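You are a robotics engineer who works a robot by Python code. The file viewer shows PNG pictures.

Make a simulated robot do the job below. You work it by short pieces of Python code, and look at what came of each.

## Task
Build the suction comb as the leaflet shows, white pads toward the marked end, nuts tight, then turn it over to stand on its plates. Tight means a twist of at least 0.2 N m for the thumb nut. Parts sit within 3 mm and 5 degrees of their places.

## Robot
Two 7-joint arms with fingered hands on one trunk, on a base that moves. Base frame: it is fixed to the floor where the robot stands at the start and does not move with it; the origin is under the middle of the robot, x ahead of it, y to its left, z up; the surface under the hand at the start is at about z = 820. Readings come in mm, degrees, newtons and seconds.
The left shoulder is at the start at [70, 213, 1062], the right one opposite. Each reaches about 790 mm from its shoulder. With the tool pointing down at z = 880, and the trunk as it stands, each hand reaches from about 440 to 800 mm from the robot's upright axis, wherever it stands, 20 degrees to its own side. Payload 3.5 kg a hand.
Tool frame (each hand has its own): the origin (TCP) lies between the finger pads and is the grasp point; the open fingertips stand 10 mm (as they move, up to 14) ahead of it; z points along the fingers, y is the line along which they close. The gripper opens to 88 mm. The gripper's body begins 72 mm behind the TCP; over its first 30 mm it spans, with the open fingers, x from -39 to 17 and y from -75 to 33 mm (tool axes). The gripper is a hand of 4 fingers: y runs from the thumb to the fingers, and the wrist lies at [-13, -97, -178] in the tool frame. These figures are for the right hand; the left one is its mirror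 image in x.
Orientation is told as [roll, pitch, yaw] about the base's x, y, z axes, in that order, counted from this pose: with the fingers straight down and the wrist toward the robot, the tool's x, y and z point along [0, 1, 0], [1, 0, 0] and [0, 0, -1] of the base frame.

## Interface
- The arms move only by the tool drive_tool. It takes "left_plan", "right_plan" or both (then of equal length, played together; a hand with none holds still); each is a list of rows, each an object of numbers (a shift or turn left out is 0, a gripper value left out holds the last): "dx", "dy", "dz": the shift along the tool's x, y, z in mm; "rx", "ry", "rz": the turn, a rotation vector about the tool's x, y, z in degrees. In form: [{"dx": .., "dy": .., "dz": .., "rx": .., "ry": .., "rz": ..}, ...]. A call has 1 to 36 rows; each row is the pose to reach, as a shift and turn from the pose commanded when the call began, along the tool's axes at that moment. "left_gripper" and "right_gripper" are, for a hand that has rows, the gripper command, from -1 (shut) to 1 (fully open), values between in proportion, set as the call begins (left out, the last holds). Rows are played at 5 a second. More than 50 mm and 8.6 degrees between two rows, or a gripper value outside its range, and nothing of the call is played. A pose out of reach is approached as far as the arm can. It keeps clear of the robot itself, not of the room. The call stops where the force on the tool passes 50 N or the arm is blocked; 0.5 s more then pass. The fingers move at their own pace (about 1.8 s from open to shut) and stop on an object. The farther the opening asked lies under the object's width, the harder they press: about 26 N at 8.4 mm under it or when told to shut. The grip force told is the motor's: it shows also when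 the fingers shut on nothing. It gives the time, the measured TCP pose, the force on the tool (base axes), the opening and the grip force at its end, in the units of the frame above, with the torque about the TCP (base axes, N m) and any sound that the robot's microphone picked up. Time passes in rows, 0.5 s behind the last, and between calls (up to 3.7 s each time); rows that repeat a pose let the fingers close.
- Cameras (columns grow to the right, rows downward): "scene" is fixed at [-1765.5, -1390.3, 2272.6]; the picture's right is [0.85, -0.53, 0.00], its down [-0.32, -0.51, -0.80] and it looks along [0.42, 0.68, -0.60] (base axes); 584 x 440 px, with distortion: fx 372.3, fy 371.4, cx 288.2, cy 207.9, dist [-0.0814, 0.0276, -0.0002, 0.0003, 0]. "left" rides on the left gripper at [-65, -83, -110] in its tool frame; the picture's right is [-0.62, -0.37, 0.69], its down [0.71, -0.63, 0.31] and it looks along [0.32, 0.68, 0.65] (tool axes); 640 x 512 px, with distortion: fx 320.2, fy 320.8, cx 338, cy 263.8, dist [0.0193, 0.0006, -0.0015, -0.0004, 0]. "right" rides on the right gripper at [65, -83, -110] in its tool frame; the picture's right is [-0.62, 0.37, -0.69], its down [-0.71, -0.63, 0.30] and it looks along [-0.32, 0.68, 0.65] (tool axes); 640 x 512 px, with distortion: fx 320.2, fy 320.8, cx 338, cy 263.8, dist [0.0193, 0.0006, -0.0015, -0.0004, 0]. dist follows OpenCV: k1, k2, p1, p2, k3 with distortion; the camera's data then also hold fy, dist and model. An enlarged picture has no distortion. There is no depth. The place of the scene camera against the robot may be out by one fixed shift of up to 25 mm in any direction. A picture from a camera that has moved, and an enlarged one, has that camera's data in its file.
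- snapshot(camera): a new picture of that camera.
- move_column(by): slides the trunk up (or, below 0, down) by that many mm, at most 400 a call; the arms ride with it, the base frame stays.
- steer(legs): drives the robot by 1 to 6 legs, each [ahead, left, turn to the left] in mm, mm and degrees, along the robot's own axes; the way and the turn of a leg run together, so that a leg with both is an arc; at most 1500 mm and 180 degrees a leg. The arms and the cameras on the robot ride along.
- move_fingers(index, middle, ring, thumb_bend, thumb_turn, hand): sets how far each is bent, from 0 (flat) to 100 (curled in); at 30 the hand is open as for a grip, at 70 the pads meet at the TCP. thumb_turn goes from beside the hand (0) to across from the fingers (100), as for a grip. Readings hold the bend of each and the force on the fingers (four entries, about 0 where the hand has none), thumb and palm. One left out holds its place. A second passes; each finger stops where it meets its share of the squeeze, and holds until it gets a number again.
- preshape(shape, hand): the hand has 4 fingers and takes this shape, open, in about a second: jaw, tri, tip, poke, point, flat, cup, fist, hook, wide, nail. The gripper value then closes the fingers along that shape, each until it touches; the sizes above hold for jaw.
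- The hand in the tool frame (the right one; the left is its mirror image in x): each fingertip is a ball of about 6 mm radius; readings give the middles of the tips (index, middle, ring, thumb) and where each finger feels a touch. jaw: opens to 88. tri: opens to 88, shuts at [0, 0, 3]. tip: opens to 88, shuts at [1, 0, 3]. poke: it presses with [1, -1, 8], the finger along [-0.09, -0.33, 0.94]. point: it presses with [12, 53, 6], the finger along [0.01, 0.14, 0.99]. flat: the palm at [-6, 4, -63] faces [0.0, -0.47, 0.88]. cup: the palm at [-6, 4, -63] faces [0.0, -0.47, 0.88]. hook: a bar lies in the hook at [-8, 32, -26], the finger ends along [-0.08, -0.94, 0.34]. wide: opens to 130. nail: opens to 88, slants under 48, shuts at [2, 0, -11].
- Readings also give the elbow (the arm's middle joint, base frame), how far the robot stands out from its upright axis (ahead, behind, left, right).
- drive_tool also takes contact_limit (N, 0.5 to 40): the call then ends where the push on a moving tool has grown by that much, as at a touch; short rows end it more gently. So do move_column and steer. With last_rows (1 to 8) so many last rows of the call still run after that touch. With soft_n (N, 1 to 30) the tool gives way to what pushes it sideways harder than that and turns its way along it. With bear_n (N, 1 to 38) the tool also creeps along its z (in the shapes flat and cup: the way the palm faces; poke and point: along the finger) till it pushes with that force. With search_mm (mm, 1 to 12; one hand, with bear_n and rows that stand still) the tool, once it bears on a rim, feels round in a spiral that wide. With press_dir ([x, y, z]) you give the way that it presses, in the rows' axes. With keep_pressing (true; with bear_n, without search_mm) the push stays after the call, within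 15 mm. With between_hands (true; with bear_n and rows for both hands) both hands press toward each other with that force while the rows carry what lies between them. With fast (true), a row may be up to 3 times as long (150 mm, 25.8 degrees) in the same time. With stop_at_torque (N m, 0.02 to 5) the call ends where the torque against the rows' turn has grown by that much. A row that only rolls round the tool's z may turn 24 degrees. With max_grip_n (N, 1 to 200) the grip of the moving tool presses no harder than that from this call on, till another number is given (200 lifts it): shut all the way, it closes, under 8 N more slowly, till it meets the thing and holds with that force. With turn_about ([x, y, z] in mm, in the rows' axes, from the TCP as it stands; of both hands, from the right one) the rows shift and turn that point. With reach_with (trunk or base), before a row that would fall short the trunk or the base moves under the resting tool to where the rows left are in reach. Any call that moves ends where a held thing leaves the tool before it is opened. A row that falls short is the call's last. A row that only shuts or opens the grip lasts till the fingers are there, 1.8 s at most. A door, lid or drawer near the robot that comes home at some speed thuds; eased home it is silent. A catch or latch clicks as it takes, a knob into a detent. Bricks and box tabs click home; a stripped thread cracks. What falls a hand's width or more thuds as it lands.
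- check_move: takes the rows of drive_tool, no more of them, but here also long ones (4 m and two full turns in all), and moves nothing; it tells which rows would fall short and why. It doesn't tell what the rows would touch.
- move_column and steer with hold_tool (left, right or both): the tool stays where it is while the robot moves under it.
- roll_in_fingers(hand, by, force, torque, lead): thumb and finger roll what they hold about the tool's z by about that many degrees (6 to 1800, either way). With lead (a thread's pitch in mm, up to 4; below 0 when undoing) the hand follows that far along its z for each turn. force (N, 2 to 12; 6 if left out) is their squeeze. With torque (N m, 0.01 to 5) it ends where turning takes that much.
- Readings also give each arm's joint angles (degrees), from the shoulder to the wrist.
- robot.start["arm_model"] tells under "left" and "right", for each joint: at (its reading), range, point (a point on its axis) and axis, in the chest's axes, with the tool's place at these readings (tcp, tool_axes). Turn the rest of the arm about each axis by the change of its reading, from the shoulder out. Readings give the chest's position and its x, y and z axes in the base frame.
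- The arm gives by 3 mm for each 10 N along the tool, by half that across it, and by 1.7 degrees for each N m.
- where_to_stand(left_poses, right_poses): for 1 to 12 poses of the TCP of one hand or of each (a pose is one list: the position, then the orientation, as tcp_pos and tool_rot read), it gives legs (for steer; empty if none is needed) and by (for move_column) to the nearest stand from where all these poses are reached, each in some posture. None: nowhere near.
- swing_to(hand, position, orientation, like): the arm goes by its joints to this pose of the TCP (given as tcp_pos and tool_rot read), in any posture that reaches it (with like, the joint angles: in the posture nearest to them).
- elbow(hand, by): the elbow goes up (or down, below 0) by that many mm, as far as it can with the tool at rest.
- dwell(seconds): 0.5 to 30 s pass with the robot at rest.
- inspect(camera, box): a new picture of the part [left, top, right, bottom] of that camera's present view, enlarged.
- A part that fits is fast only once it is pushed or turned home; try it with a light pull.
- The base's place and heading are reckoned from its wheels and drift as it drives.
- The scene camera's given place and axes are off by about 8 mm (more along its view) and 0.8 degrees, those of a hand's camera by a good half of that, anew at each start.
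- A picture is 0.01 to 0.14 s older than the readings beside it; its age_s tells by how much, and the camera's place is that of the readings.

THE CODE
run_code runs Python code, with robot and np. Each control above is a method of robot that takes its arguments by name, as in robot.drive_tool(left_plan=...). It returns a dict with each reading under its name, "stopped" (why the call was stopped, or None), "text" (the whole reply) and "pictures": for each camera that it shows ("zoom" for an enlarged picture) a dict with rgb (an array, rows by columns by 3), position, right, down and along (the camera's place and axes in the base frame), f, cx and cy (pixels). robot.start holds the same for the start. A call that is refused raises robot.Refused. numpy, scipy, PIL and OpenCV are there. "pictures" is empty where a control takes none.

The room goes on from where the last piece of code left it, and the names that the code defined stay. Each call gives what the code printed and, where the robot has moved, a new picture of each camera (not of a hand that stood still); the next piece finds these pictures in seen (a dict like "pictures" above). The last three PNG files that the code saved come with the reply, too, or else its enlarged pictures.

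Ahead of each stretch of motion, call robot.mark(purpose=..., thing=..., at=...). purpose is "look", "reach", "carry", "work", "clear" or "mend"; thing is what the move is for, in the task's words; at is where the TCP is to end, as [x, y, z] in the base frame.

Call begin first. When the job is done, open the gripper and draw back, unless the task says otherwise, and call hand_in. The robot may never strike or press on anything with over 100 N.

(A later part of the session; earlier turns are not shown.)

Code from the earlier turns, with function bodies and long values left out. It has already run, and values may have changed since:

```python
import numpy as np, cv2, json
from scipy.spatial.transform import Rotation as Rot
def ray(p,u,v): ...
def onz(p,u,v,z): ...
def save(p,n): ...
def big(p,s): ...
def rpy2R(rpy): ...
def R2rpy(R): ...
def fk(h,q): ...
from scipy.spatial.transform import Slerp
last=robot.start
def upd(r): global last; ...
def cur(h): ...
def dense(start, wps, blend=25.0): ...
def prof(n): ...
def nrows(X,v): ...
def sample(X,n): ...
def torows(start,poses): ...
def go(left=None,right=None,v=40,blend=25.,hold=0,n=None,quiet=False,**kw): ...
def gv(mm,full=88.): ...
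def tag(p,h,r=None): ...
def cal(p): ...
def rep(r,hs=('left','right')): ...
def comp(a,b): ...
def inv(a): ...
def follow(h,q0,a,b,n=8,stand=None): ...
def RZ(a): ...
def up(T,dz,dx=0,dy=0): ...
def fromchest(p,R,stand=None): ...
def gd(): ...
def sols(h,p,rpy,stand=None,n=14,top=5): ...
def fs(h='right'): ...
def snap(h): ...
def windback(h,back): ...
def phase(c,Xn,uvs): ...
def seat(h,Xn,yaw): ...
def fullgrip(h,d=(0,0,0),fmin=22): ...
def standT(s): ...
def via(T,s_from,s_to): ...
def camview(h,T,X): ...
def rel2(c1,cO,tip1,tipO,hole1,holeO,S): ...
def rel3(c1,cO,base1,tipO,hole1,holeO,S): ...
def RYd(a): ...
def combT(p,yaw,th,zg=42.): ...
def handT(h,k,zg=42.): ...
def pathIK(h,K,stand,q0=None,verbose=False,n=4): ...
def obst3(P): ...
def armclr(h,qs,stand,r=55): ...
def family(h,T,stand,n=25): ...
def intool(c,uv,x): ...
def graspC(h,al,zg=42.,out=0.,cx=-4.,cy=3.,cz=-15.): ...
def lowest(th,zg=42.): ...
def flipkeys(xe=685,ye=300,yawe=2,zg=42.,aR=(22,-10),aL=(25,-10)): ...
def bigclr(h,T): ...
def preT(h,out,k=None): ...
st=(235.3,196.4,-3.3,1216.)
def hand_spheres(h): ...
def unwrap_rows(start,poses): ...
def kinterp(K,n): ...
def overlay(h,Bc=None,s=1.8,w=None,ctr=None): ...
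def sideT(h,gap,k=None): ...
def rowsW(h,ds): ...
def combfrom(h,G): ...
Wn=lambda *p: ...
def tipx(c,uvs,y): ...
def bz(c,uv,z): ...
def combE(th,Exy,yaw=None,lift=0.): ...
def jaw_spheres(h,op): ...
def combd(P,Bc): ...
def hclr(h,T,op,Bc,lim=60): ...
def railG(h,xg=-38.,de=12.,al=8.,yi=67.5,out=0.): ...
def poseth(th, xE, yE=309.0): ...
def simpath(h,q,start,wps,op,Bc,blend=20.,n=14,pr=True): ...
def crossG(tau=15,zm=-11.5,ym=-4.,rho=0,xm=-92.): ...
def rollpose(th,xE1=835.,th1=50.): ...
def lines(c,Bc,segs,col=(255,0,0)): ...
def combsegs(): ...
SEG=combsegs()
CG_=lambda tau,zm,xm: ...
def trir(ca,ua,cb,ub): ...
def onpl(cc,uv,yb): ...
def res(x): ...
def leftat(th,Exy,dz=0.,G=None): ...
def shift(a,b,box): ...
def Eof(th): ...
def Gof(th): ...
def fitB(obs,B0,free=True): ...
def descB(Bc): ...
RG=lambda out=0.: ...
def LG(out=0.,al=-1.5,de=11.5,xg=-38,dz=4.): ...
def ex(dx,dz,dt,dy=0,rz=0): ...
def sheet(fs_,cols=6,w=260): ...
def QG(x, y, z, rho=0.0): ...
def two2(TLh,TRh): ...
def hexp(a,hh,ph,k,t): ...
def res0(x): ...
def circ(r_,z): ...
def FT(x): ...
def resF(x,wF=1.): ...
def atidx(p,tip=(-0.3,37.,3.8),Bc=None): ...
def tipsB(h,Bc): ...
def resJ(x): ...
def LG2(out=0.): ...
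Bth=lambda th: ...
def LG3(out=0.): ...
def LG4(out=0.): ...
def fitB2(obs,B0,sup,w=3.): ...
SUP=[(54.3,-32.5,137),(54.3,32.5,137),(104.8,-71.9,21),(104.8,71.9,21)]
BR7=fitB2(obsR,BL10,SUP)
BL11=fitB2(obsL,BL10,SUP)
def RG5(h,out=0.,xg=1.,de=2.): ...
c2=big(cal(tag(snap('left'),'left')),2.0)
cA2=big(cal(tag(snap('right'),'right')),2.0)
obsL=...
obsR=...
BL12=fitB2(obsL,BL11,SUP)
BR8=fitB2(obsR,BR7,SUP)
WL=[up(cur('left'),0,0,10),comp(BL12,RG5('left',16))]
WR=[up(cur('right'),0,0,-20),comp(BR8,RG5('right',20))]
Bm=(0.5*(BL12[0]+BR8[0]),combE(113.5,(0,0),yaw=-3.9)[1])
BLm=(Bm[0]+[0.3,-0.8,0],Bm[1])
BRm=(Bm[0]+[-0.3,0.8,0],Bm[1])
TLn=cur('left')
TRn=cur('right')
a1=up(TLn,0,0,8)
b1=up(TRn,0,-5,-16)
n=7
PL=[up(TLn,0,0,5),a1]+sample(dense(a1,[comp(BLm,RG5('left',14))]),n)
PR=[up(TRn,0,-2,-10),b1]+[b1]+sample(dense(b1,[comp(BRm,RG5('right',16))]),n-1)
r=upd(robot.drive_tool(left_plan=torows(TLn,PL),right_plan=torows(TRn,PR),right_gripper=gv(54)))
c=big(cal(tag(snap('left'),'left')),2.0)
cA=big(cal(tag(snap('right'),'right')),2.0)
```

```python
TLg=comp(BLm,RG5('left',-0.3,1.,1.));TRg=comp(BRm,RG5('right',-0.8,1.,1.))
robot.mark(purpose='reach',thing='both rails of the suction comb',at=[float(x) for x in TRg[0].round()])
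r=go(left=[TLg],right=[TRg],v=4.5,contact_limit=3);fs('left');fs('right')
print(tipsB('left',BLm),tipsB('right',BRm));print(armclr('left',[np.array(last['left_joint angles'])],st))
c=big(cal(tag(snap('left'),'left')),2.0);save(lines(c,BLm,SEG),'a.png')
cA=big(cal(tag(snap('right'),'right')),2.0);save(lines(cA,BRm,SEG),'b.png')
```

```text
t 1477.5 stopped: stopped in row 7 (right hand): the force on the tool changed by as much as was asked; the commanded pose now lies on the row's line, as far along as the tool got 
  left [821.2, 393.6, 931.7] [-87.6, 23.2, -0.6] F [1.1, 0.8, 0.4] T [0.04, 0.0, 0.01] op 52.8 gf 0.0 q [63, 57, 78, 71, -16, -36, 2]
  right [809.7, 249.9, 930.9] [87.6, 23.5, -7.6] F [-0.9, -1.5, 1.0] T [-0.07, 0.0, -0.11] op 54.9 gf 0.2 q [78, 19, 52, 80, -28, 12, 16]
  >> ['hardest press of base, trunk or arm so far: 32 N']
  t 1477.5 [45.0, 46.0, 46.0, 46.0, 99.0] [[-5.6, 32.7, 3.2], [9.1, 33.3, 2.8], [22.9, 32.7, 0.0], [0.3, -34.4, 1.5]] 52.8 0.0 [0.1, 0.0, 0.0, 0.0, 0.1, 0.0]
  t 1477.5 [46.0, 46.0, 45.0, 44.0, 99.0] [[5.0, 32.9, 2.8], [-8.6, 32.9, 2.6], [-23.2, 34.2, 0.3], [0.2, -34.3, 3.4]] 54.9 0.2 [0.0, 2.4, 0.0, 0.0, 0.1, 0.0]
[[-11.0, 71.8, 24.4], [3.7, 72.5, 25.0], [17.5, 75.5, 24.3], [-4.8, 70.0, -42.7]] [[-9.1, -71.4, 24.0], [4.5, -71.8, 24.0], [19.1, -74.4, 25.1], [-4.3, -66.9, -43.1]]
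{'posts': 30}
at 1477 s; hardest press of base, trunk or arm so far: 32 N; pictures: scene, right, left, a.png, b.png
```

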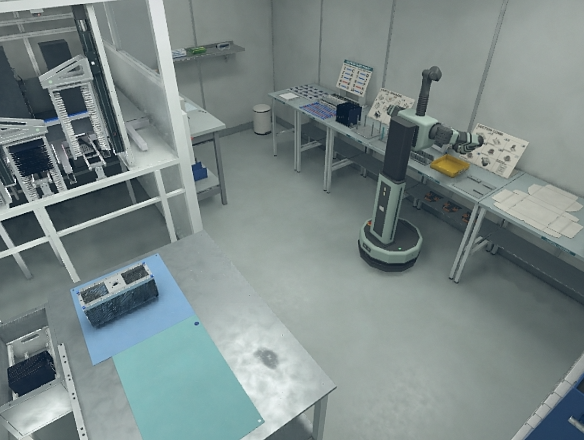

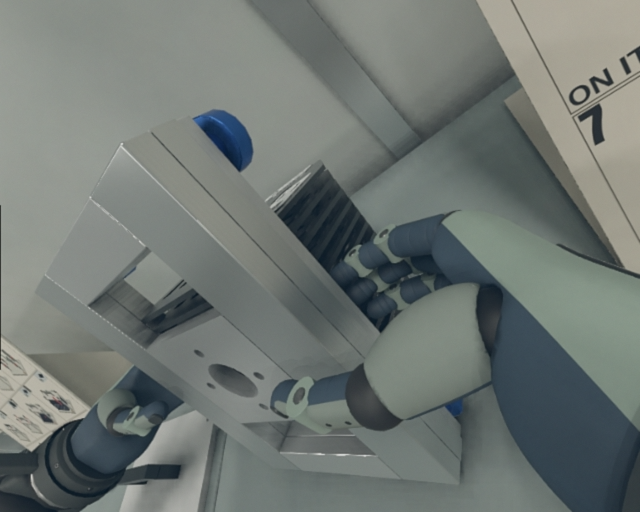

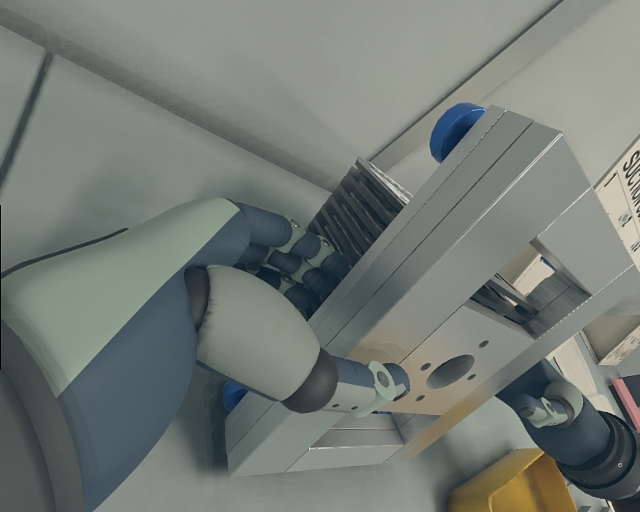

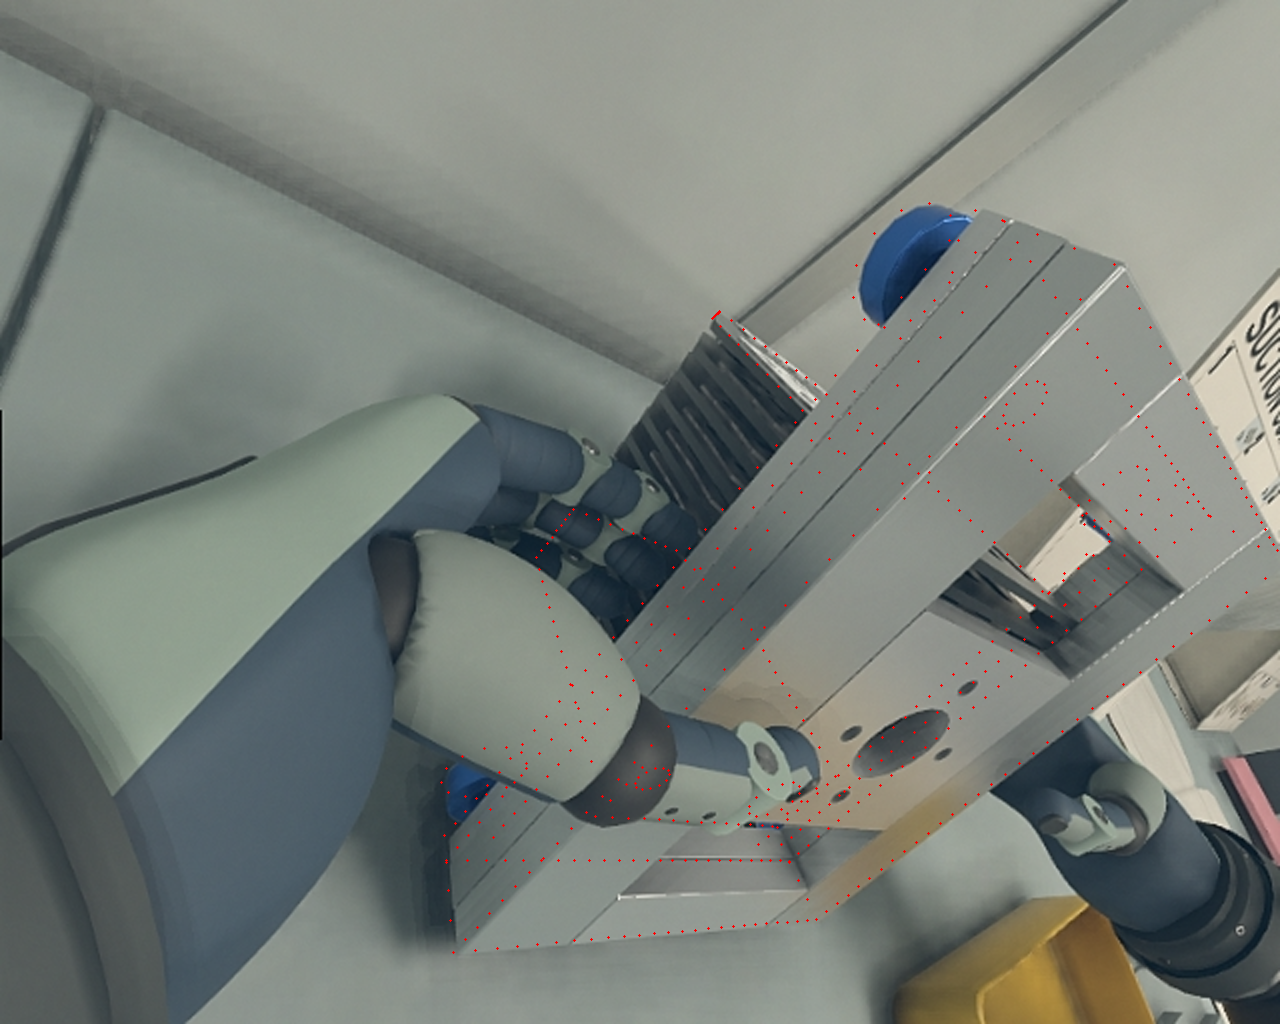

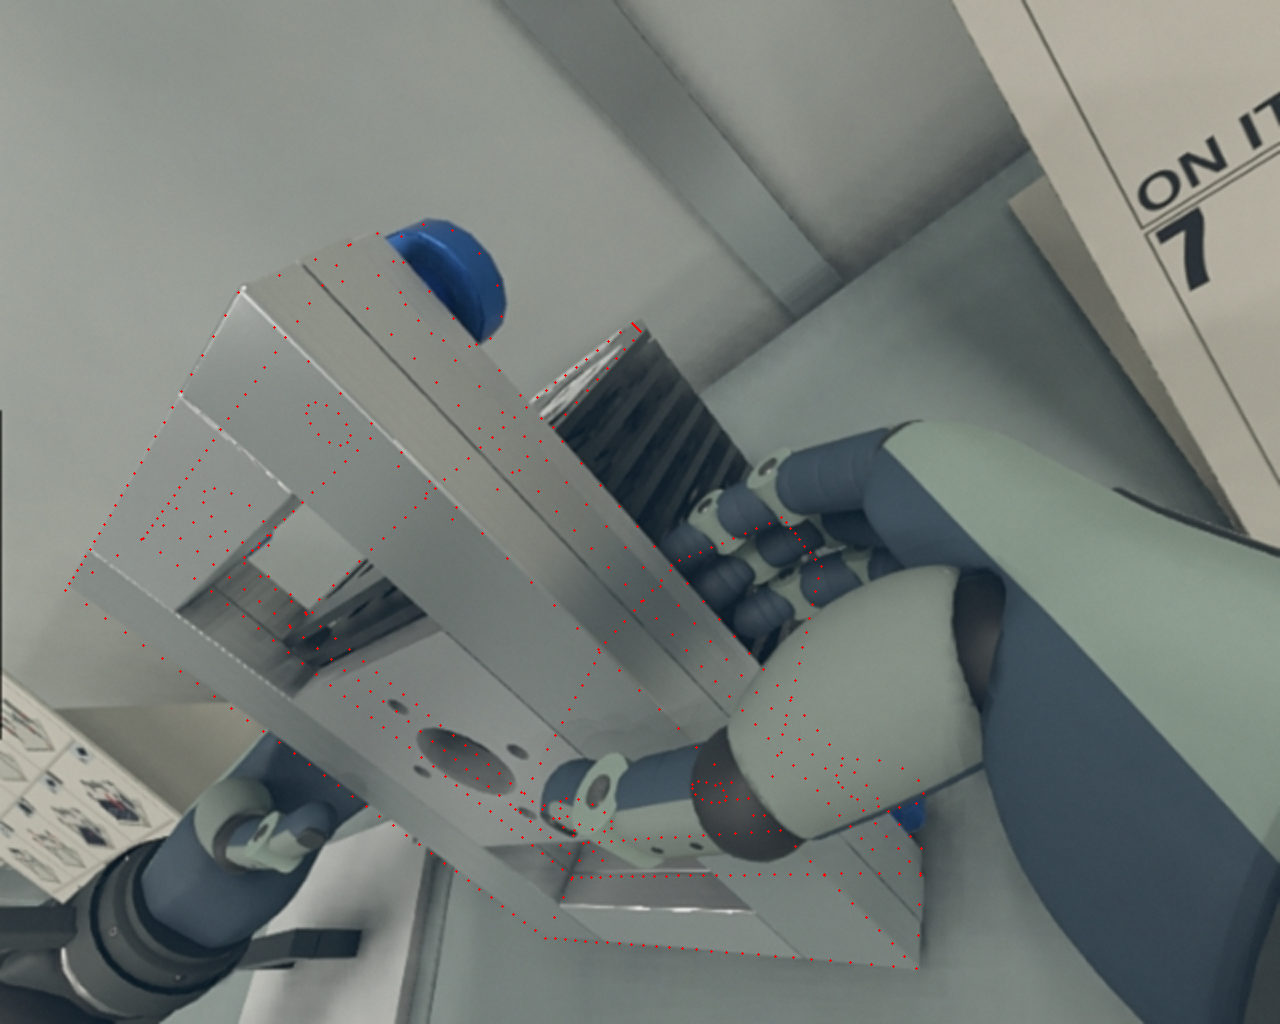

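```python
GP=np.array([-4.5,0,-9.]);YF=-3.9
LOWP=np.array([(54.3,0,137),(-54.3,0,137),(104.8,0,21)])
def hgt(th): return -((LOWP-GP)@RYd(th).T)[:,2].min()
def dzf(th): return np.interp(th,[113.5,114.5,135,150,162,185],[0,3,5,10,15,15])
P0=Bm[0]+Bm[1]@GP;print(P0,820+hgt(113.5))
def Bflip(th,dz=None):
    R=RZ(YF)@RYd(th);z=P0[2]+hgt(th)-hgt(113.5)+(dzf(th) if dz is None else dz)
    return (np.array([P0[0],P0[1],z])-R@GP,R)
GLf=comp(inv(Bm),up(cur('left'),0,0,-2));GRf=comp(inv(Bm),cur('right'))
for h,G in(('left',GLf),('right',GRf)):
    q=np.array(last[h+'_joint angles']);prev=cur(h)
    for th in(120,130,140,150,160,170,181):
        T=comp(Bflip(th),G);q,t_,m_,e_=follow(h,q,prev,T,3,st);prev=T
        print(h,th,T[0].round(),q.round().astype(int),round(m_),round(e_,1),armclr(h,[q],st),{k:v for k,v in hclr(h,T,30,Bflip(th)).items() if k in('leaflet','tray','posts','handle','table')})
ths=113.5+(181-113.5)*prof(22)
print(robot.check_move(left_plan=torows(cur('left'),[comp(Bflip(t),GLf) for t in ths]),right_plan=torows(cur('right'),[comp(Bflip(t),GRf) for t in ths]))['text'])
```

```text
[815.07 321.27 931.21] 932.1971381980514
left 120 [821. 392. 947.] [ 73  57  69  73 -14 -35  10] 69 0.0 {'posts': 55} {}
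left 130 [821. 392. 963.] [ 82  58  62  76  -6 -36  18] 68 0.0 {} {}
left 140 [821. 392. 975.] [ 89  57  58  76   2 -40  25] 68 0.0 {} {}
left 150 [821. 392. 984.] [ 94  54  55  73   9 -45  32] 69 0.0 {} {}
left 160 [821. 392. 990.] [ 97  51  53  69  15 -52  38] 63 0.0 {} {}
left 170 [821. 392. 987.] [ 97  46  52  62  20 -60  43] 55 0.0 {} {}
left 181 [821. 392. 980.] [ 95  39  49  52  23 -71  48] 44 0.0 {} {}
right 120 [810. 250. 946.] [ 81  20  55  82 -19  11  23] 42 0.0 {} {}
right 130 [810. 250. 962.] [85 21 58 85 -8  7 34] 44 0.0 {} {}
right 140 [810. 250. 975.] [89 21 60 85  0  1 45] 44 0.0 {} {}
right 150 [810. 250. 985.] [92 21 62 83  7 -6 54] 44 0.0 {} {}
right 160 [810. 250. 991.] [ 93  19  63  79  13 -15  62] 42 0.0 {} {}
right 170 [810. 250. 988.] [ 93  17  65  73  17 -25  68] 40 0.0 {} {}
right 181 [810. 250. 981.] [ 91  14  66  64  21 -36  73] 37 0.0 {} {'leaflet': (48.7, 23)}
every row is in reach
left fingertips at the last pose, as now bent (base frame): [[825.0, 388.0, 946.0], [811.0, 389.0, 946.0], [798.0, 393.0, 946.0], [821.0, 386.0, 1013.0]]
right fingertips at the last pose, as now bent (base frame): [[815.0, 251.0, 948.0], [801.0, 252.0, 948.0], [787.0, 250.0, 948.0], [811.0, 256.0, 1015.0]]
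at 1477 s; hardest press of base, trunk or arm so far: 32 N; pictures: scene
```

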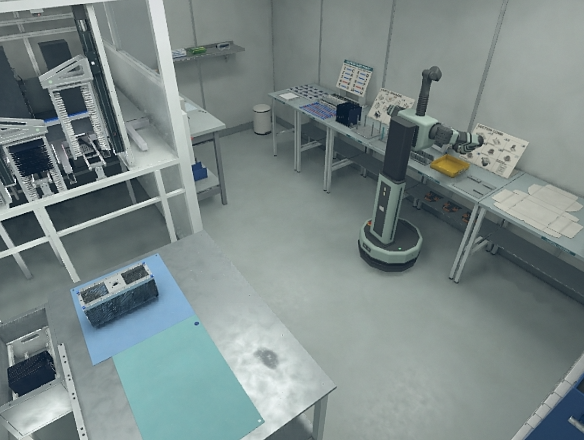

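```python
TLn=cur('left');TRn=cur('right')
r=upd(robot.drive_tool(left_plan=torows(TLn,[up(TLn,0,0,-2.2)]*4),right_plan=torows(TRn,[TRn]*4),left_gripper=gv(17),right_gripper=gv(17),max_grip_n=20));rep(r);fs('left');fs('right')
print(tipsB('left',BLm),tipsB('right',BRm))
c=big(cal(tag(snap('left'),'left')),2.0);save(lines(c,BLm,SEG),'a.png')
cA=big(cal(tag(snap('right'),'right')),2.0);save(lines(cA,BRm,SEG),'b.png')
r=upd(robot.dwell(seconds=0.5));rep(r);fs('left');fs('right');print(tipsB('left',BLm),tipsB('right',BRm));print([l for l in r['text'].split('\n') if 'touch' in l])
```

```text
t 1478.7 stopped: None 
  left [820.8, 396.7, 932.4] [-87.8, 23.0, -0.7] F [-3.4, 11.2, 3.7] T [-0.04, -0.01, -0.31] op 25.9 gf 20.3 q [63, 57, 78, 71, -16, -36, 2]
  right [811.4, 246.7, 932.0] [87.4, 23.4, -7.7] F [1.4, -11.3, 0.2] T [-0.03, -0.02, -0.12] op 24.7 gf 16.4 q [78, 19, 52, 80, -28, 12, 16]
  >> ['hardest press of base, trunk or arm so far: 32 N']
  t 1478.7 [62.0, 61.0, 59.0, 57.0, 100.0] [[-4.9, 16.4, 3.2], [10.3, 16.9, 3.0], [23.3, 18.2, 0.7], [-1.4, -17.6, 2.5]] 25.9 20.3 [0.0, 0.1, 0.1, 0.0, 0.1, 0.1]
  t 1478.7 [60.0, 59.0, 59.0, 58.0, 100.0] [[5.3, 17.3, 3.1], [-8.7, 17.8, 4.4], [-23.3, 18.1, 0.7], [0.1, -21.2, 2.6]] 24.7 16.4 [0.1, 0.1, 0.0, 0.0, 0.0, 0.0]
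[[-10.7, 74.0, 7.2], [4.5, 74.5, 7.8], [17.5, 77.0, 9.1], [-6.9, 73.0, -26.7]] [[-11.2, -73.3, 9.8], [2.8, -72.3, 10.3], [17.4, -76.3, 10.4], [-6.0, -71.5, -28.7]]
t 1479.6 stopped: None 
  left [824.2, 402.8, 930.8] [-87.5, 23.0, 0.2] F [-1.1, 19.4, 2.5] T [-0.08, -0.02, 0.04] op 16.1 gf 4.2 q [63, 57, 78, 70, -16, -36, 2]
  right [811.9, 244.1, 931.4] [87.1, 23.2, -7.9] F [1.0, -10.9, -1.3] T [-0.06, -0.09, -0.03] op 21.3 gf 14.1 q [78, 20, 51, 80, -28, 12, 16]
  >> ['hardest press of base, trunk or arm so far: 32 N']
  t 1479.6 [71.0, 69.0, 65.0, 64.0, 100.0] [[-4.7, 6.6, 1.3], [9.0, 9.6, 1.4], [23.1, 13.3, -0.9], [-1.9, -4.4, -0.7]] 16.1 4.2 [7.9, 1.0, 0.0, 0.0, 10.0, 0.0]
  t 1479.6 [60.0, 60.0, 60.0, 59.0, 100.0] [[5.3, 17.3, 3.1], [-9.2, 17.4, 3.2], [-24.3, 17.6, 1.4], [0.2, -20.0, 3.0]] 21.3 14.1 [0.0, 0.0, 0.0, 0.0, 18.4, 0.0]
[[-10.1, 81.8, 0.7], [3.5, 82.1, 3.8], [17.6, 84.9, 7.5], [-7.3, 83.1, -10.3]] [[-11.0, -75.9, 10.6], [3.5, -76.1, 10.8], [18.6, -78.3, 10.9], [-5.7, -73.7, -26.6]]
['left_touch: [[-8.2, 6.5, 6.8], [10.8, 7.0, 6.8], -, [-5.5, -5.4, 6.2]]', 'right_touch: [-, -, -, [0.2, -20.4, 2.5]]']
at 1480 s; hardest press of base, trunk or arm so far: 32 N; pictures: scene, right, left, a.png, b.png
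```

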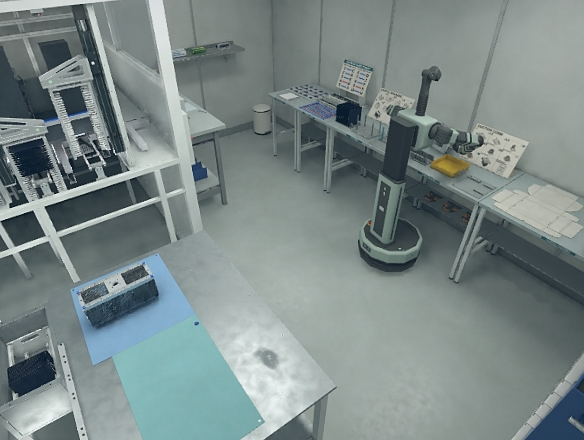

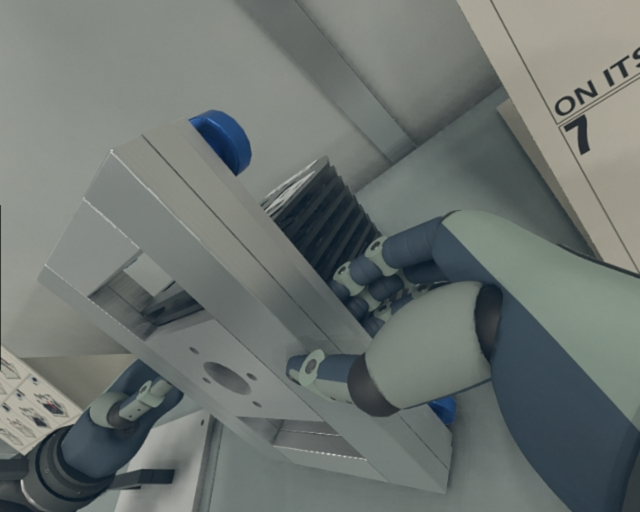

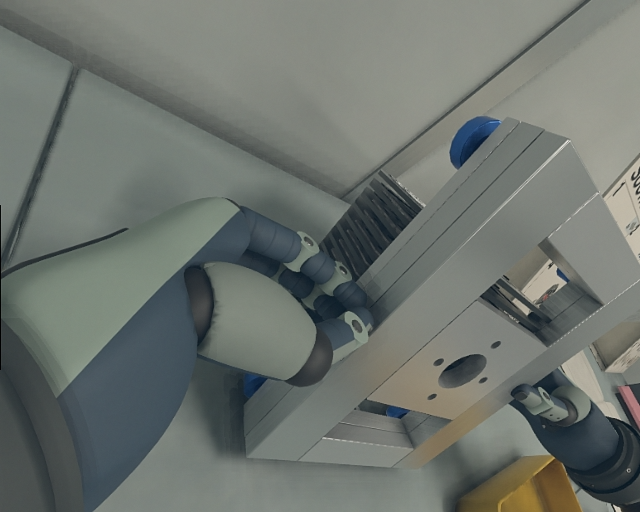

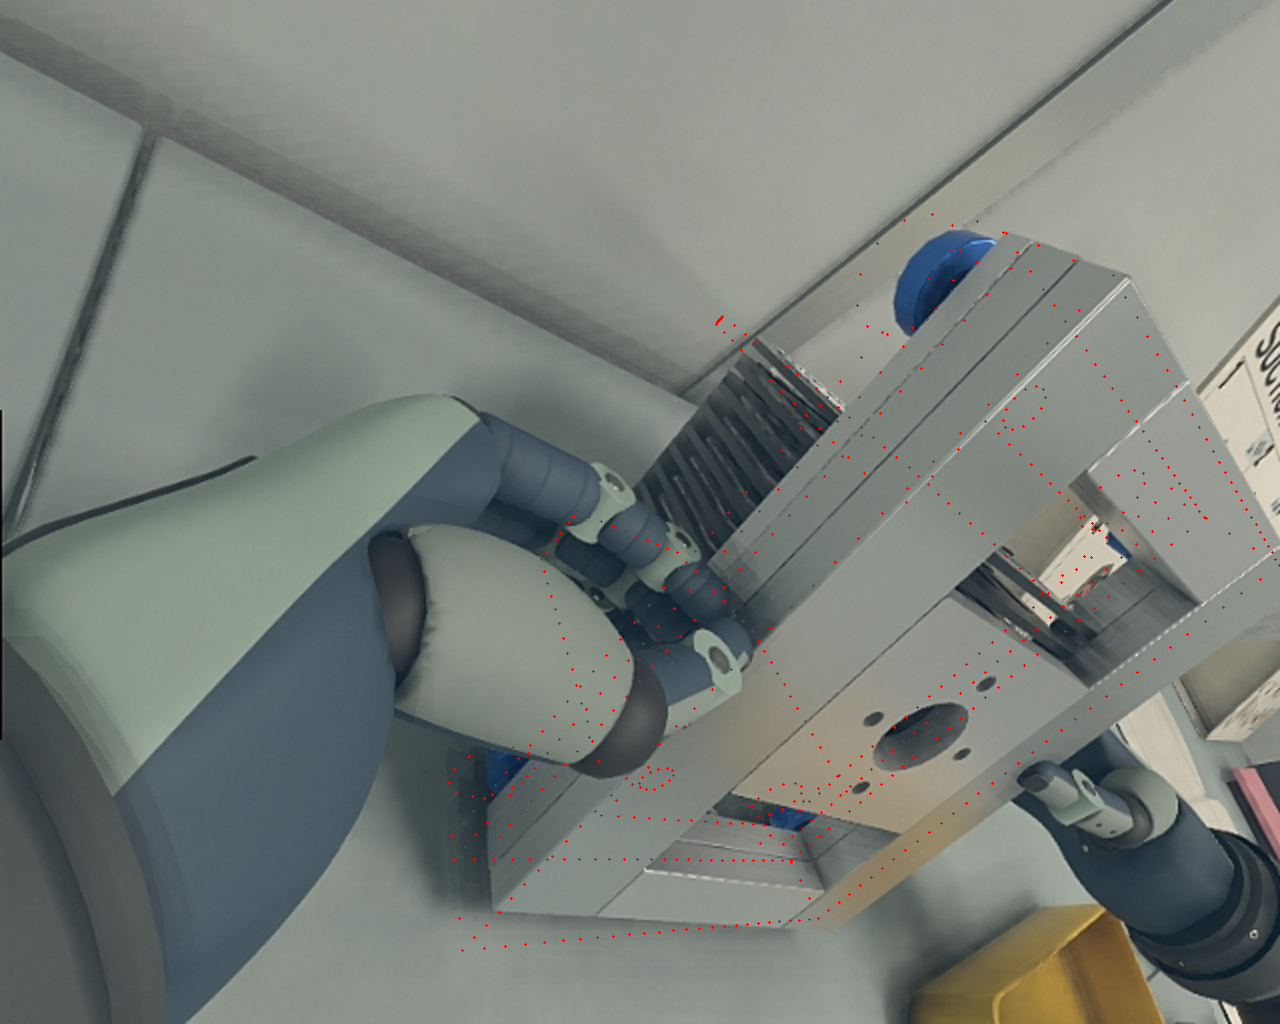

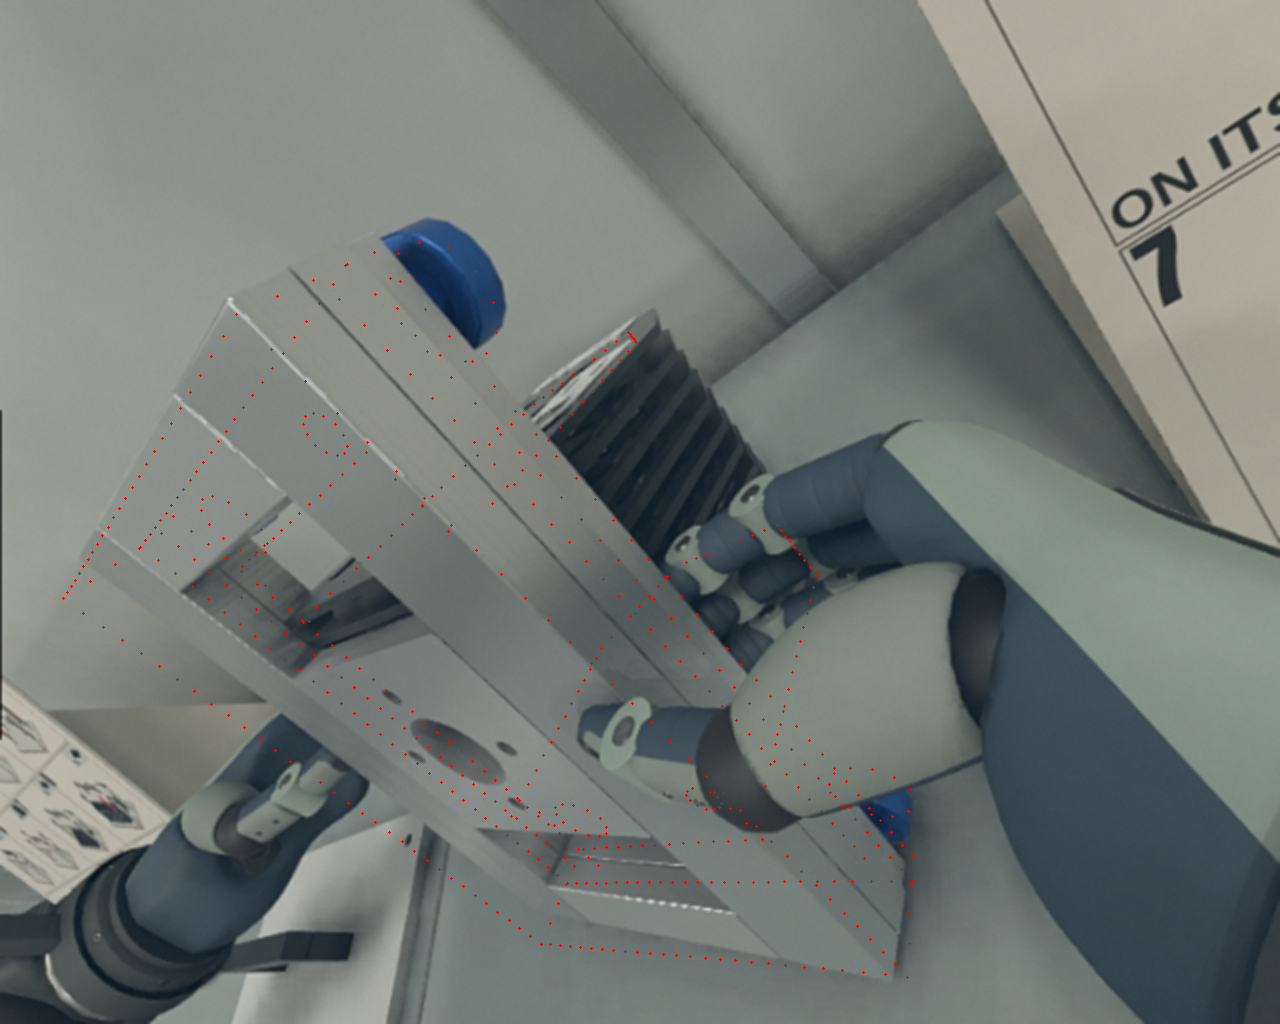

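```python
obsL=[(c,(-104.3,80,7.3),(1009,234)),(c,(-104.3,80,-24.4),(1127,279)),(c,(-104.3,43.5,-24.4),(1187,381)),(c,(0,0,-24.4),(921,736)),(c,(-79.6,43.5,-24.4),(1086,471)),(c,(-79.6,-43.5,-24.4),(1199,602)),(c,(104.3,80,-24.4),(496,911)),(c,(104.3,43.5,-24.4),(597,916)),(c,(104.3,-43.5,-24.4),(783,927))]
obsR=[(cA,(-104.3,-80,-24.4),(230,299)),(cA,(-104.3,80,-24.4),(80,556)),(cA,(-104.3,-43.5,-24.4),(176,396)),(cA,(-104.3,43.5,-24.4),(102,533)),(cA,(-79.6,43.5,-24.4),(183,592)),(cA,(-79.6,-43.5,-24.4),(287,497)),(cA,(0,0,-24.4),(458,751)),(cA,(104.3,-80,-24.4),(893,978))]
BL13=fitB2(obsL,BLm,SUP);BR9=fitB2(obsR,BRm,SUP)
def onb(cc,Bc,uv,ax,val):
    o=Bc[1].T@(cc['position']-Bc[0]);d=Bc[1].T@ray(cc,*uv);return (o+d*(val-o[ax])/d[ax]).round(1)
print('centre plate near edge',onb(c,BL13,(953,592),2,-24.4),onb(c,BL13,(1089,687),2,-24.4),onb(cA,BR9,(431,634),2,-24.4),'far edge',onb(c,BL13,(733,795),2,-24.4),onb(c,BL13,(901,833),2,-24.4))
print('wall foot',[onz(c,*uv,820).round() for uv in((20,55),(300,200),(660,385))],[onz(cA,*uv,820).round() for uv in((720,380),(990,180))])
```

```text
res [-5.5  2.1  1.5 -4.1  1.1  3.1  0.3  0.2  2.8  2.5  0.3 -2.  -1.4 -1.7
  4.7 -0.1 -5.   0.  -1.  -1.5  1.8  0.7  0.6]
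centre [823.2 307.6 925.9] theta 113.9 yaw -8.7 roll -0.1 edge [[747.2, 238.1, 840.6], [771.5, 396.2, 840.2]]
res [ 2.1 -0.6  2.9  6.7 -0.9  2.4 -1.6 -8.8 -2.  -1.6 -2.7  1.3  2.1  0.9
  0.1 -0.7 -0.6 -1.1  1.3  0.3  0.1]
centre [826.6 319.8 924.8] theta 113.8 yaw -7.9 roll -0.1 edge [[751.7, 249.3, 839.4], [773.9, 407.7, 839.0]]
centre plate near edge [-41.1  44.1 -24.4] [-40.2 -44.4 -24.4] [-39.3 -42.7 -24.4] far edge [ 41.1  43.1 -24.4] [ 40.9 -44.4 -24.4]
wall foot [array([1029.,  556.,  820.]), array([1032.,  477.,  820.]), array([1041.,  277.,  820.])] [array([1040.,  310.,  820.]), array([1049.,  149.,  820.])]
at 1480 s; hardest press of base, trunk or arm so far: 32 N; pictures: none, as the robot has not moved
```

```python
Bc0=(BR9[0]+[0,-1,0],combE(113.8,(0,0),yaw=-8.2)[1])
def UG(out=0.,rho=0.,ym=0.,zt_=-11.,xm=-92.):
    z=np.array([0,0,1.]);y=np.array([-1.,0,0]);R=np.c_[np.cross(y,z),y,z]@RYd(rho)
    return (np.array([xm,ym,zt_])-R@[0,0,2.7+out],R)
PV=np.array([54.3,0,137.])
def Broll(th,pv,yaw): R=RZ(yaw)@RYd(th);return (np.r_[pv,820]-R@PV,R)
pv0=(Bc0[0]+Bc0[1]@PV)[:2];dr=RZ(-8.2)[:2,0];print(pv0)
for rho in(-6,-20):
    g=UG(0,rho,-4);print('rho',rho,[(g[0]+g[1]@np.array(t)).round(1).tolist() for t in((-5.2,18.5,3.5),(9,18.5,3),(22.6,18.5,.2),(0,-18.5,2.2))])
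    T0=comp(Bc0,g);print(T0[0].round(),R2rpy(T0[1]).round())
    for q in sols('left',T0[0],R2rpy(T0[1]),st,n=8,top=2):
        prev=T0;print(' branch',q.round())
        for d,th in((65,113.8),(130,113.8),(130,125),(130,140),(130,155),(130,168),(130,180)):
            Bk=Broll(th,pv0-dr*d,-8.2);T=comp(Bk,g);q,t_,m_,e_=follow('left',q,prev,T,4,st);prev=T
            print('   ',d,th,T[0].round(),q.round().astype(int),round(m_),round(e_,1),fromchest(fk('left',q)[2][3],np.eye(3),st)[0].round(),armclr('left',[q],st))
```

```text
[928.95 304.06]
rho -6 [[-110.5, -9.3, -10.7], [-110.5, 4.9, -9.8], [-110.5, 18.7, -11.1], [-73.5, -3.9, -11.5]]
[ 850.  312. 1015.] [ -6. -66.  -8.]
    27 [  44.   43.   97.  100.  -57.   20. -134.] [ 491.  576. 1050.]
    14 [104.   0.  14. 100.  55. 101.  45.] [ 607.  382. 1263.]
 branch [  44.   43.   97.  100.  -57.   20. -134.]
    65 113.8 [ 786.  321. 1015.] [  39   49   92  114  -67   19 -144] 17 0.0 [ 463.  599. 1050.] {'posts': 67, 'teal': 59}
    130 113.8 [ 722.  330. 1015.] [  23   53  101  126  -69   12 -156] 15 0.0 [ 411.  616. 1032.] {'teal': 62}
    130 125 [ 761.  325. 1026.] [  43   55   91  127  -63   35 -146] 16 0.0 [ 460.  623. 1078.] {}
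    130 140 [ 815.  317. 1029.] [ 82  57  71 121 -20  53 -95] 18 0.0 [ 509.  625. 1183.] {}
    130 155 [ 868.  309. 1018.] [ 97  46  71 103  24  39 -55] 27 0.0 [ 551.  583. 1237.] {}
    130 168 [910. 303. 998.] [101  32  66  81  35  18 -47] 45 0.0 [ 583.  523. 1258.] {}
    130 180 [945. 298. 971.] [ 99  15  59  50  39  -7 -47] 38 0.0 [ 607.  441. 1247.] {}
 branch [104.   0.  14. 100.  55. 101.  45.]
    65 113.8 [ 786.  321. 1015.] [108   4  12 117  33 112  24] 3 0.0 [ 604.  400. 1283.] {}
    130 113.8 [ 722.  330. 1015.] [116 -15  -7 131  -7 113   9] 2 25.3 [ 579.  316. 1318.] {}
    130 125 [ 761.  325. 1026.] [118   3  11 129  34 102  26] 2 13.1 [ 587.  396. 1333.] {}
    130 140 [ 815.  317. 1029.] [128   5  -3 120 -37  64 -33] 2 0.0 [ 565.  416. 1374.] {}
    130 155 [ 868.  309. 1018.] [124  25  27 104   7  35 -28] 27 0.0 [ 561.  504. 1347.] {}
    130 168 [910. 303. 998.] [114  24  41  82  22  12 -31] 45 0.0 [ 583.  489. 1309.] {}
    130 180 [945. 298. 971.] [103  13  46  52  30 -12 -37] 36 0.0 [ 606.  433. 1263.] {}
rho -20 [[-110.5, -9.2, -12.0], [-110.5, 4.4, -7.6], [-110.5, 18.1, -5.6], [-73.5, -3.8, -11.5]]
[ 851.  312. 1014.] [-20. -66.  -8.]
    37 [  45.   48.   98.   96.  -47.    7. -116.] [ 483.  597. 1066.]
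    18 [  69.   45.   60.   93.  -66.   18. -104.] [ 531.  584. 1124.]
 branch [  45.   48.   98.   96.  -47.    7. -116.]
    65 113.8 [ 786.  322. 1015.] [  48   56   83  110  -60   10 -122] 24 0.0 [ 467.  623. 1088.] {'posts': 52}
    130 113.8 [ 722.  331. 1015.] [  36   62   88  122  -64    5 -132] 20 0.0 [ 424.  645. 1082.] {}
    130 125 [ 761.  325. 1026.] [  56   64   79  124  -51   23 -118] 20 0.0 [ 454.  650. 1125.] {}
    130 140 [ 815.  317. 1029.] [ 84  61  68 117 -20  33 -85] 22 0.0 [ 491.  641. 1189.] {}
    130 155 [ 868.  310. 1018.] [ 98  50  65 101   9  24 -56] 30 0.0 [ 534.  603. 1233.] {}
    130 168 [911. 304. 998.] [100  37  63  80  21   6 -45] 48 0.0 [ 572.  547. 1249.] {}
    130 180 [945. 299. 971.] [ 97  21  58  50  28 -16 -41] 44 0.0 [ 603.  470. 1236.] {}
 branch [  69.   45.   60.   93.  -66.   18. -104.]
    65 113.8 [ 786.  322. 1015.] [  50   56   81  110  -61   10 -121] 21 0.0 [ 470.  623. 1090.] {'posts': 52}
    130 113.8 [ 722.  331. 1015.] [  36   62   88  122  -64    5 -132] 20 0.0 [ 424.  645. 1082.] {}
    130 125 [ 761.  325. 1026.] [  56   64   79  124  -51   23 -118] 20 0.0 [ 454.  650. 1125.] {}
    130 140 [ 815.  317. 1029.] [ 84  61  68 117 -20  33 -85] 22 0.0 [ 491.  641. 1189.] {}
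    130 155 [ 868.  310. 1018.] [ 98  50  65 101   9  24 -56] 30 0.0 [ 534.  603. 1233.] {}
    130 168 [911. 304. 998.] [100  37  63  80  21   6 -45] 48 0.0 [ 572.  547. 1249.] {}
    130 180 [945. 299. 971.] [ 97  21  58  50  28 -16 -41] 44 0.0 [ 603.  470. 1236.] {}
at 1480 s; hardest press of base, trunk or arm so far: 32 N; pictures: none, as the robot has not moved
```

```python
RHO2=-12.
TLn=cur('left');TRn=cur('right')
Lp=comp(Bc0,UG(42,RHO2,-4))
sl_=Slerp([0,1],Rot.from_matrix([TLn[1],Lp[1]]));print(np.degrees(Rot.from_matrix(TLn[1].T@Lp[1]).magnitude()),Lp[0].round())
cmdL=(TLn[0]+[0,-11,0],TLn[1])   # commanded pose lies ~11 mm further in
a0=up(TLn,0,0,20)
a1=(np.array([812,432,975.]),sl_(0.12).as_matrix())
a2=(np.array([785,410,1035.]),sl_(0.42).as_matrix())
a3=(np.array([785,350,1045.]),sl_(0.78).as_matrix())
q=simpath('left',np.array(last['left_joint angles']),a0,[a1,a2,a3,Lp],36,Bc0,n=10,blend=25)
Rp=(np.array([792,178,975.]),rpy2R([80,5,-8]))
b0=up(TRn,0,0,-14);b1=up(TRn,6,-4,-32)
qr=simpath('right',np.array(last['right_joint angles']),b0,[b1,Rp],54,Bc0,n=3,blend=15)
for d,th in((0,113.8),(65,113.8),(130,113.8),(130,130),(130,150),(130,165),(130,180)):
    Bk=Broll(th,pv0-dr*d,-8.2);print(d,th,min(v[0] for k,v in hclr('right',Rp,54,Bk,200).items() if k in('rail','bar','nut','stack')),two2(comp(Bk,UG(0,RHO2,-4)),Rp)[0])
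```

```text
109.382044544583 [ 815.  326. 1031.]
   [814. 430. 967.] [-80.  15.   5.] [ 73  65  69  80 -17 -30  -4] 64 0.0 {'posts': 53}
   [805. 426. 991.] [-74.   6.   9.] [ 82  71  63  91 -16 -19 -14] 53 0.0 {}
   [ 796.  419. 1011.] [-69.  -3.  11.] [ 87  75  60 101 -15  -9 -25] 43 0.0 {}
   [ 787.  411. 1031.] [-63. -12.  13.] [ 91  78  58 110 -16   1 -36] 34 0.0 {}
   [ 785.  397. 1037.] [-58. -22.  14.] [ 91  77  56 115 -22  10 -48] 29 0.0 {}
   [ 785.  380. 1040.] [-52. -31.  14.] [ 89  74  54 118 -32  19 -63] 26 0.0 {}
   [ 785.  363. 1043.] [-46. -41.  13.] [ 85  69  54 120 -44  25 -79] 24 0.0 {}
   [ 788.  348. 1044.] [-38. -50.  10.] [ 76  63  59 120 -55  27 -97] 24 0.0 {}
   [ 801.  337. 1037.] [-28. -58.   4.] [  64   58   70  115  -61   25 -113] 23 0.0 {}
   [ 815.  326. 1031.] [-12. -66.  -8.] [  54   52   80  109  -63   20 -127] 21 0.0 {'posts': 69}
left len 582 {'rail': (17.1, 5, 0.0), 'bar': (16.3, 5, 0.0), 'stack': (33.8, 5, 0.0), 'cross': (21.7, 10, 0.99)}
   [805. 205. 945.] [86. 20. -8.] [ 81  25  50  85 -30  11  11] 46 0.0 {}
   [798. 191. 960.] [83. 12. -8.] [ 83  28  49  89 -33  12   3] 50 0.0 {}
   [792. 178. 975.] [80.  5. -8.] [ 85  31  48  93 -35  13  -6] 49 0.0 {}
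right len 125 {'rail': (9.4, 15, 0.0), 'bar': (15.9, 0, 0.0), 'stack': (17.5, 0, 0.0), 'leaflet': (38.6, 13, 0.22)}
0 113.8 53.9 112.5
65 113.8 56.6 127.5
130 113.8 61.2 148.7
130 130 57.8 132.5
130 150 54.8 127.0
130 165 53.9 127.4
130 180 53.9 133.0
at 1480 s; hardest press of base, trunk or arm so far: 32 N; pictures: none, as the robot has not moved
```

```python
cmdL=(np.array([821.,391.6,931.7]),rpy2R([-87.6,23.2,-0.6]));cmdR=(np.array([809.7,250.,930.9]),rpy2R([87.6,23.5,-7.6]))
X=dense(a0,[a1,a2,a3,Lp],25);n=nrows(X,34)
PL=[up(TLn,0,0,-2),up(TLn,0,0,6),up(TLn,0,0,14)]+sample(X,n)
PR=[up(TRn,0,0,1),up(TRn,0,0,-1),up(TRn,0,0,-5),b0]+sample(dense(b0,[b1,Rp],15),9);PR+=[PR[-1]]*(len(PL)-len(PR))
plC=dict(left_plan=torows(cmdL,PL),right_plan=torows(cmdR,PR));print(len(PL))
ck=robot.check_move(**plC)['text'];print(ck);assert 'every row is in reach' in ck
robot.mark(purpose='reach',thing='top cross member of the suction comb, from its underside',at=[float(x) for x in comp(Bc0,UG(0,RHO2,-4))[0].round()])
r=upd(robot.drive_tool(**plC,left_gripper=gv(36),right_gripper=gv(54)));rep(r);fs('left');fs('right');print(last['left_elbow'])
c=big(cal(tag(snap('left'),'left')),2.0);save(lines(c,Bc0,SEG),'a.png')
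cA=big(cal(tag(snap('right'),'right')),2.0);save(lines(cA,Bc0,SEG),'b.png')
```

```text
23
every row is in reach
left fingertips at the last pose, as now bent (base frame): [[817.0, 318.0, 1037.0], [823.0, 331.0, 1038.0], [827.0, 345.0, 1041.0], [812.0, 322.0, 1027.0]]
right fingertips at the last pose, as now bent (base frame): [[811.0, 180.0, 978.0], [810.0, 178.0, 964.0], [808.0, 173.0, 950.0], [774.0, 184.0, 976.0]]
t 1484.7 stopped: None 
  left [815.8, 324.2, 1031.0] [-12.1, -66.1, -7.9] F [0.0, -1.1, 0.0] T [-0.01, -0.01, -0.03] op 34.4 gf 0.2 q [62, 51, 69, 109, -70, 23, -126]
  right [792.5, 179.6, 975.6] [80.2, 5.0, -7.9] F [1.1, 1.1, 0.4] T [-0.02, 0.06, -0.01] op 55.8 gf 0.1 q [87, 30, 44, 94, -38, 14, -5]
  >> ['hardest press of base, trunk or arm so far: 32 N']
  t 1484.7 [54.0, 53.0, 54.0, 55.0, 100.0] [[-5.0, 23.1, 4.0], [9.7, 23.2, 3.3], [22.0, 22.8, -0.3], [0.2, -24.3, 3.0]] 34.4 0.2 [0.0, 0.0, 0.0, 0.1, 0.1, 0.0]
  t 1484.7 [45.0, 46.0, 45.0, 44.0, 100.0] [[5.3, 32.6, 3.2], [-9.2, 33.0, 2.8], [-22.9, 33.6, 0.0], [0.3, -34.1, 3.1]] 55.8 0.1 [0.0, 0.0, 0.0, 0.0, 0.0, 0.1]
[505.7, 607.1, 1111.4]
at 1485 s; hardest press of base, trunk or arm so far: 32 N; pictures: scene, right, left, a.png, b.png
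```

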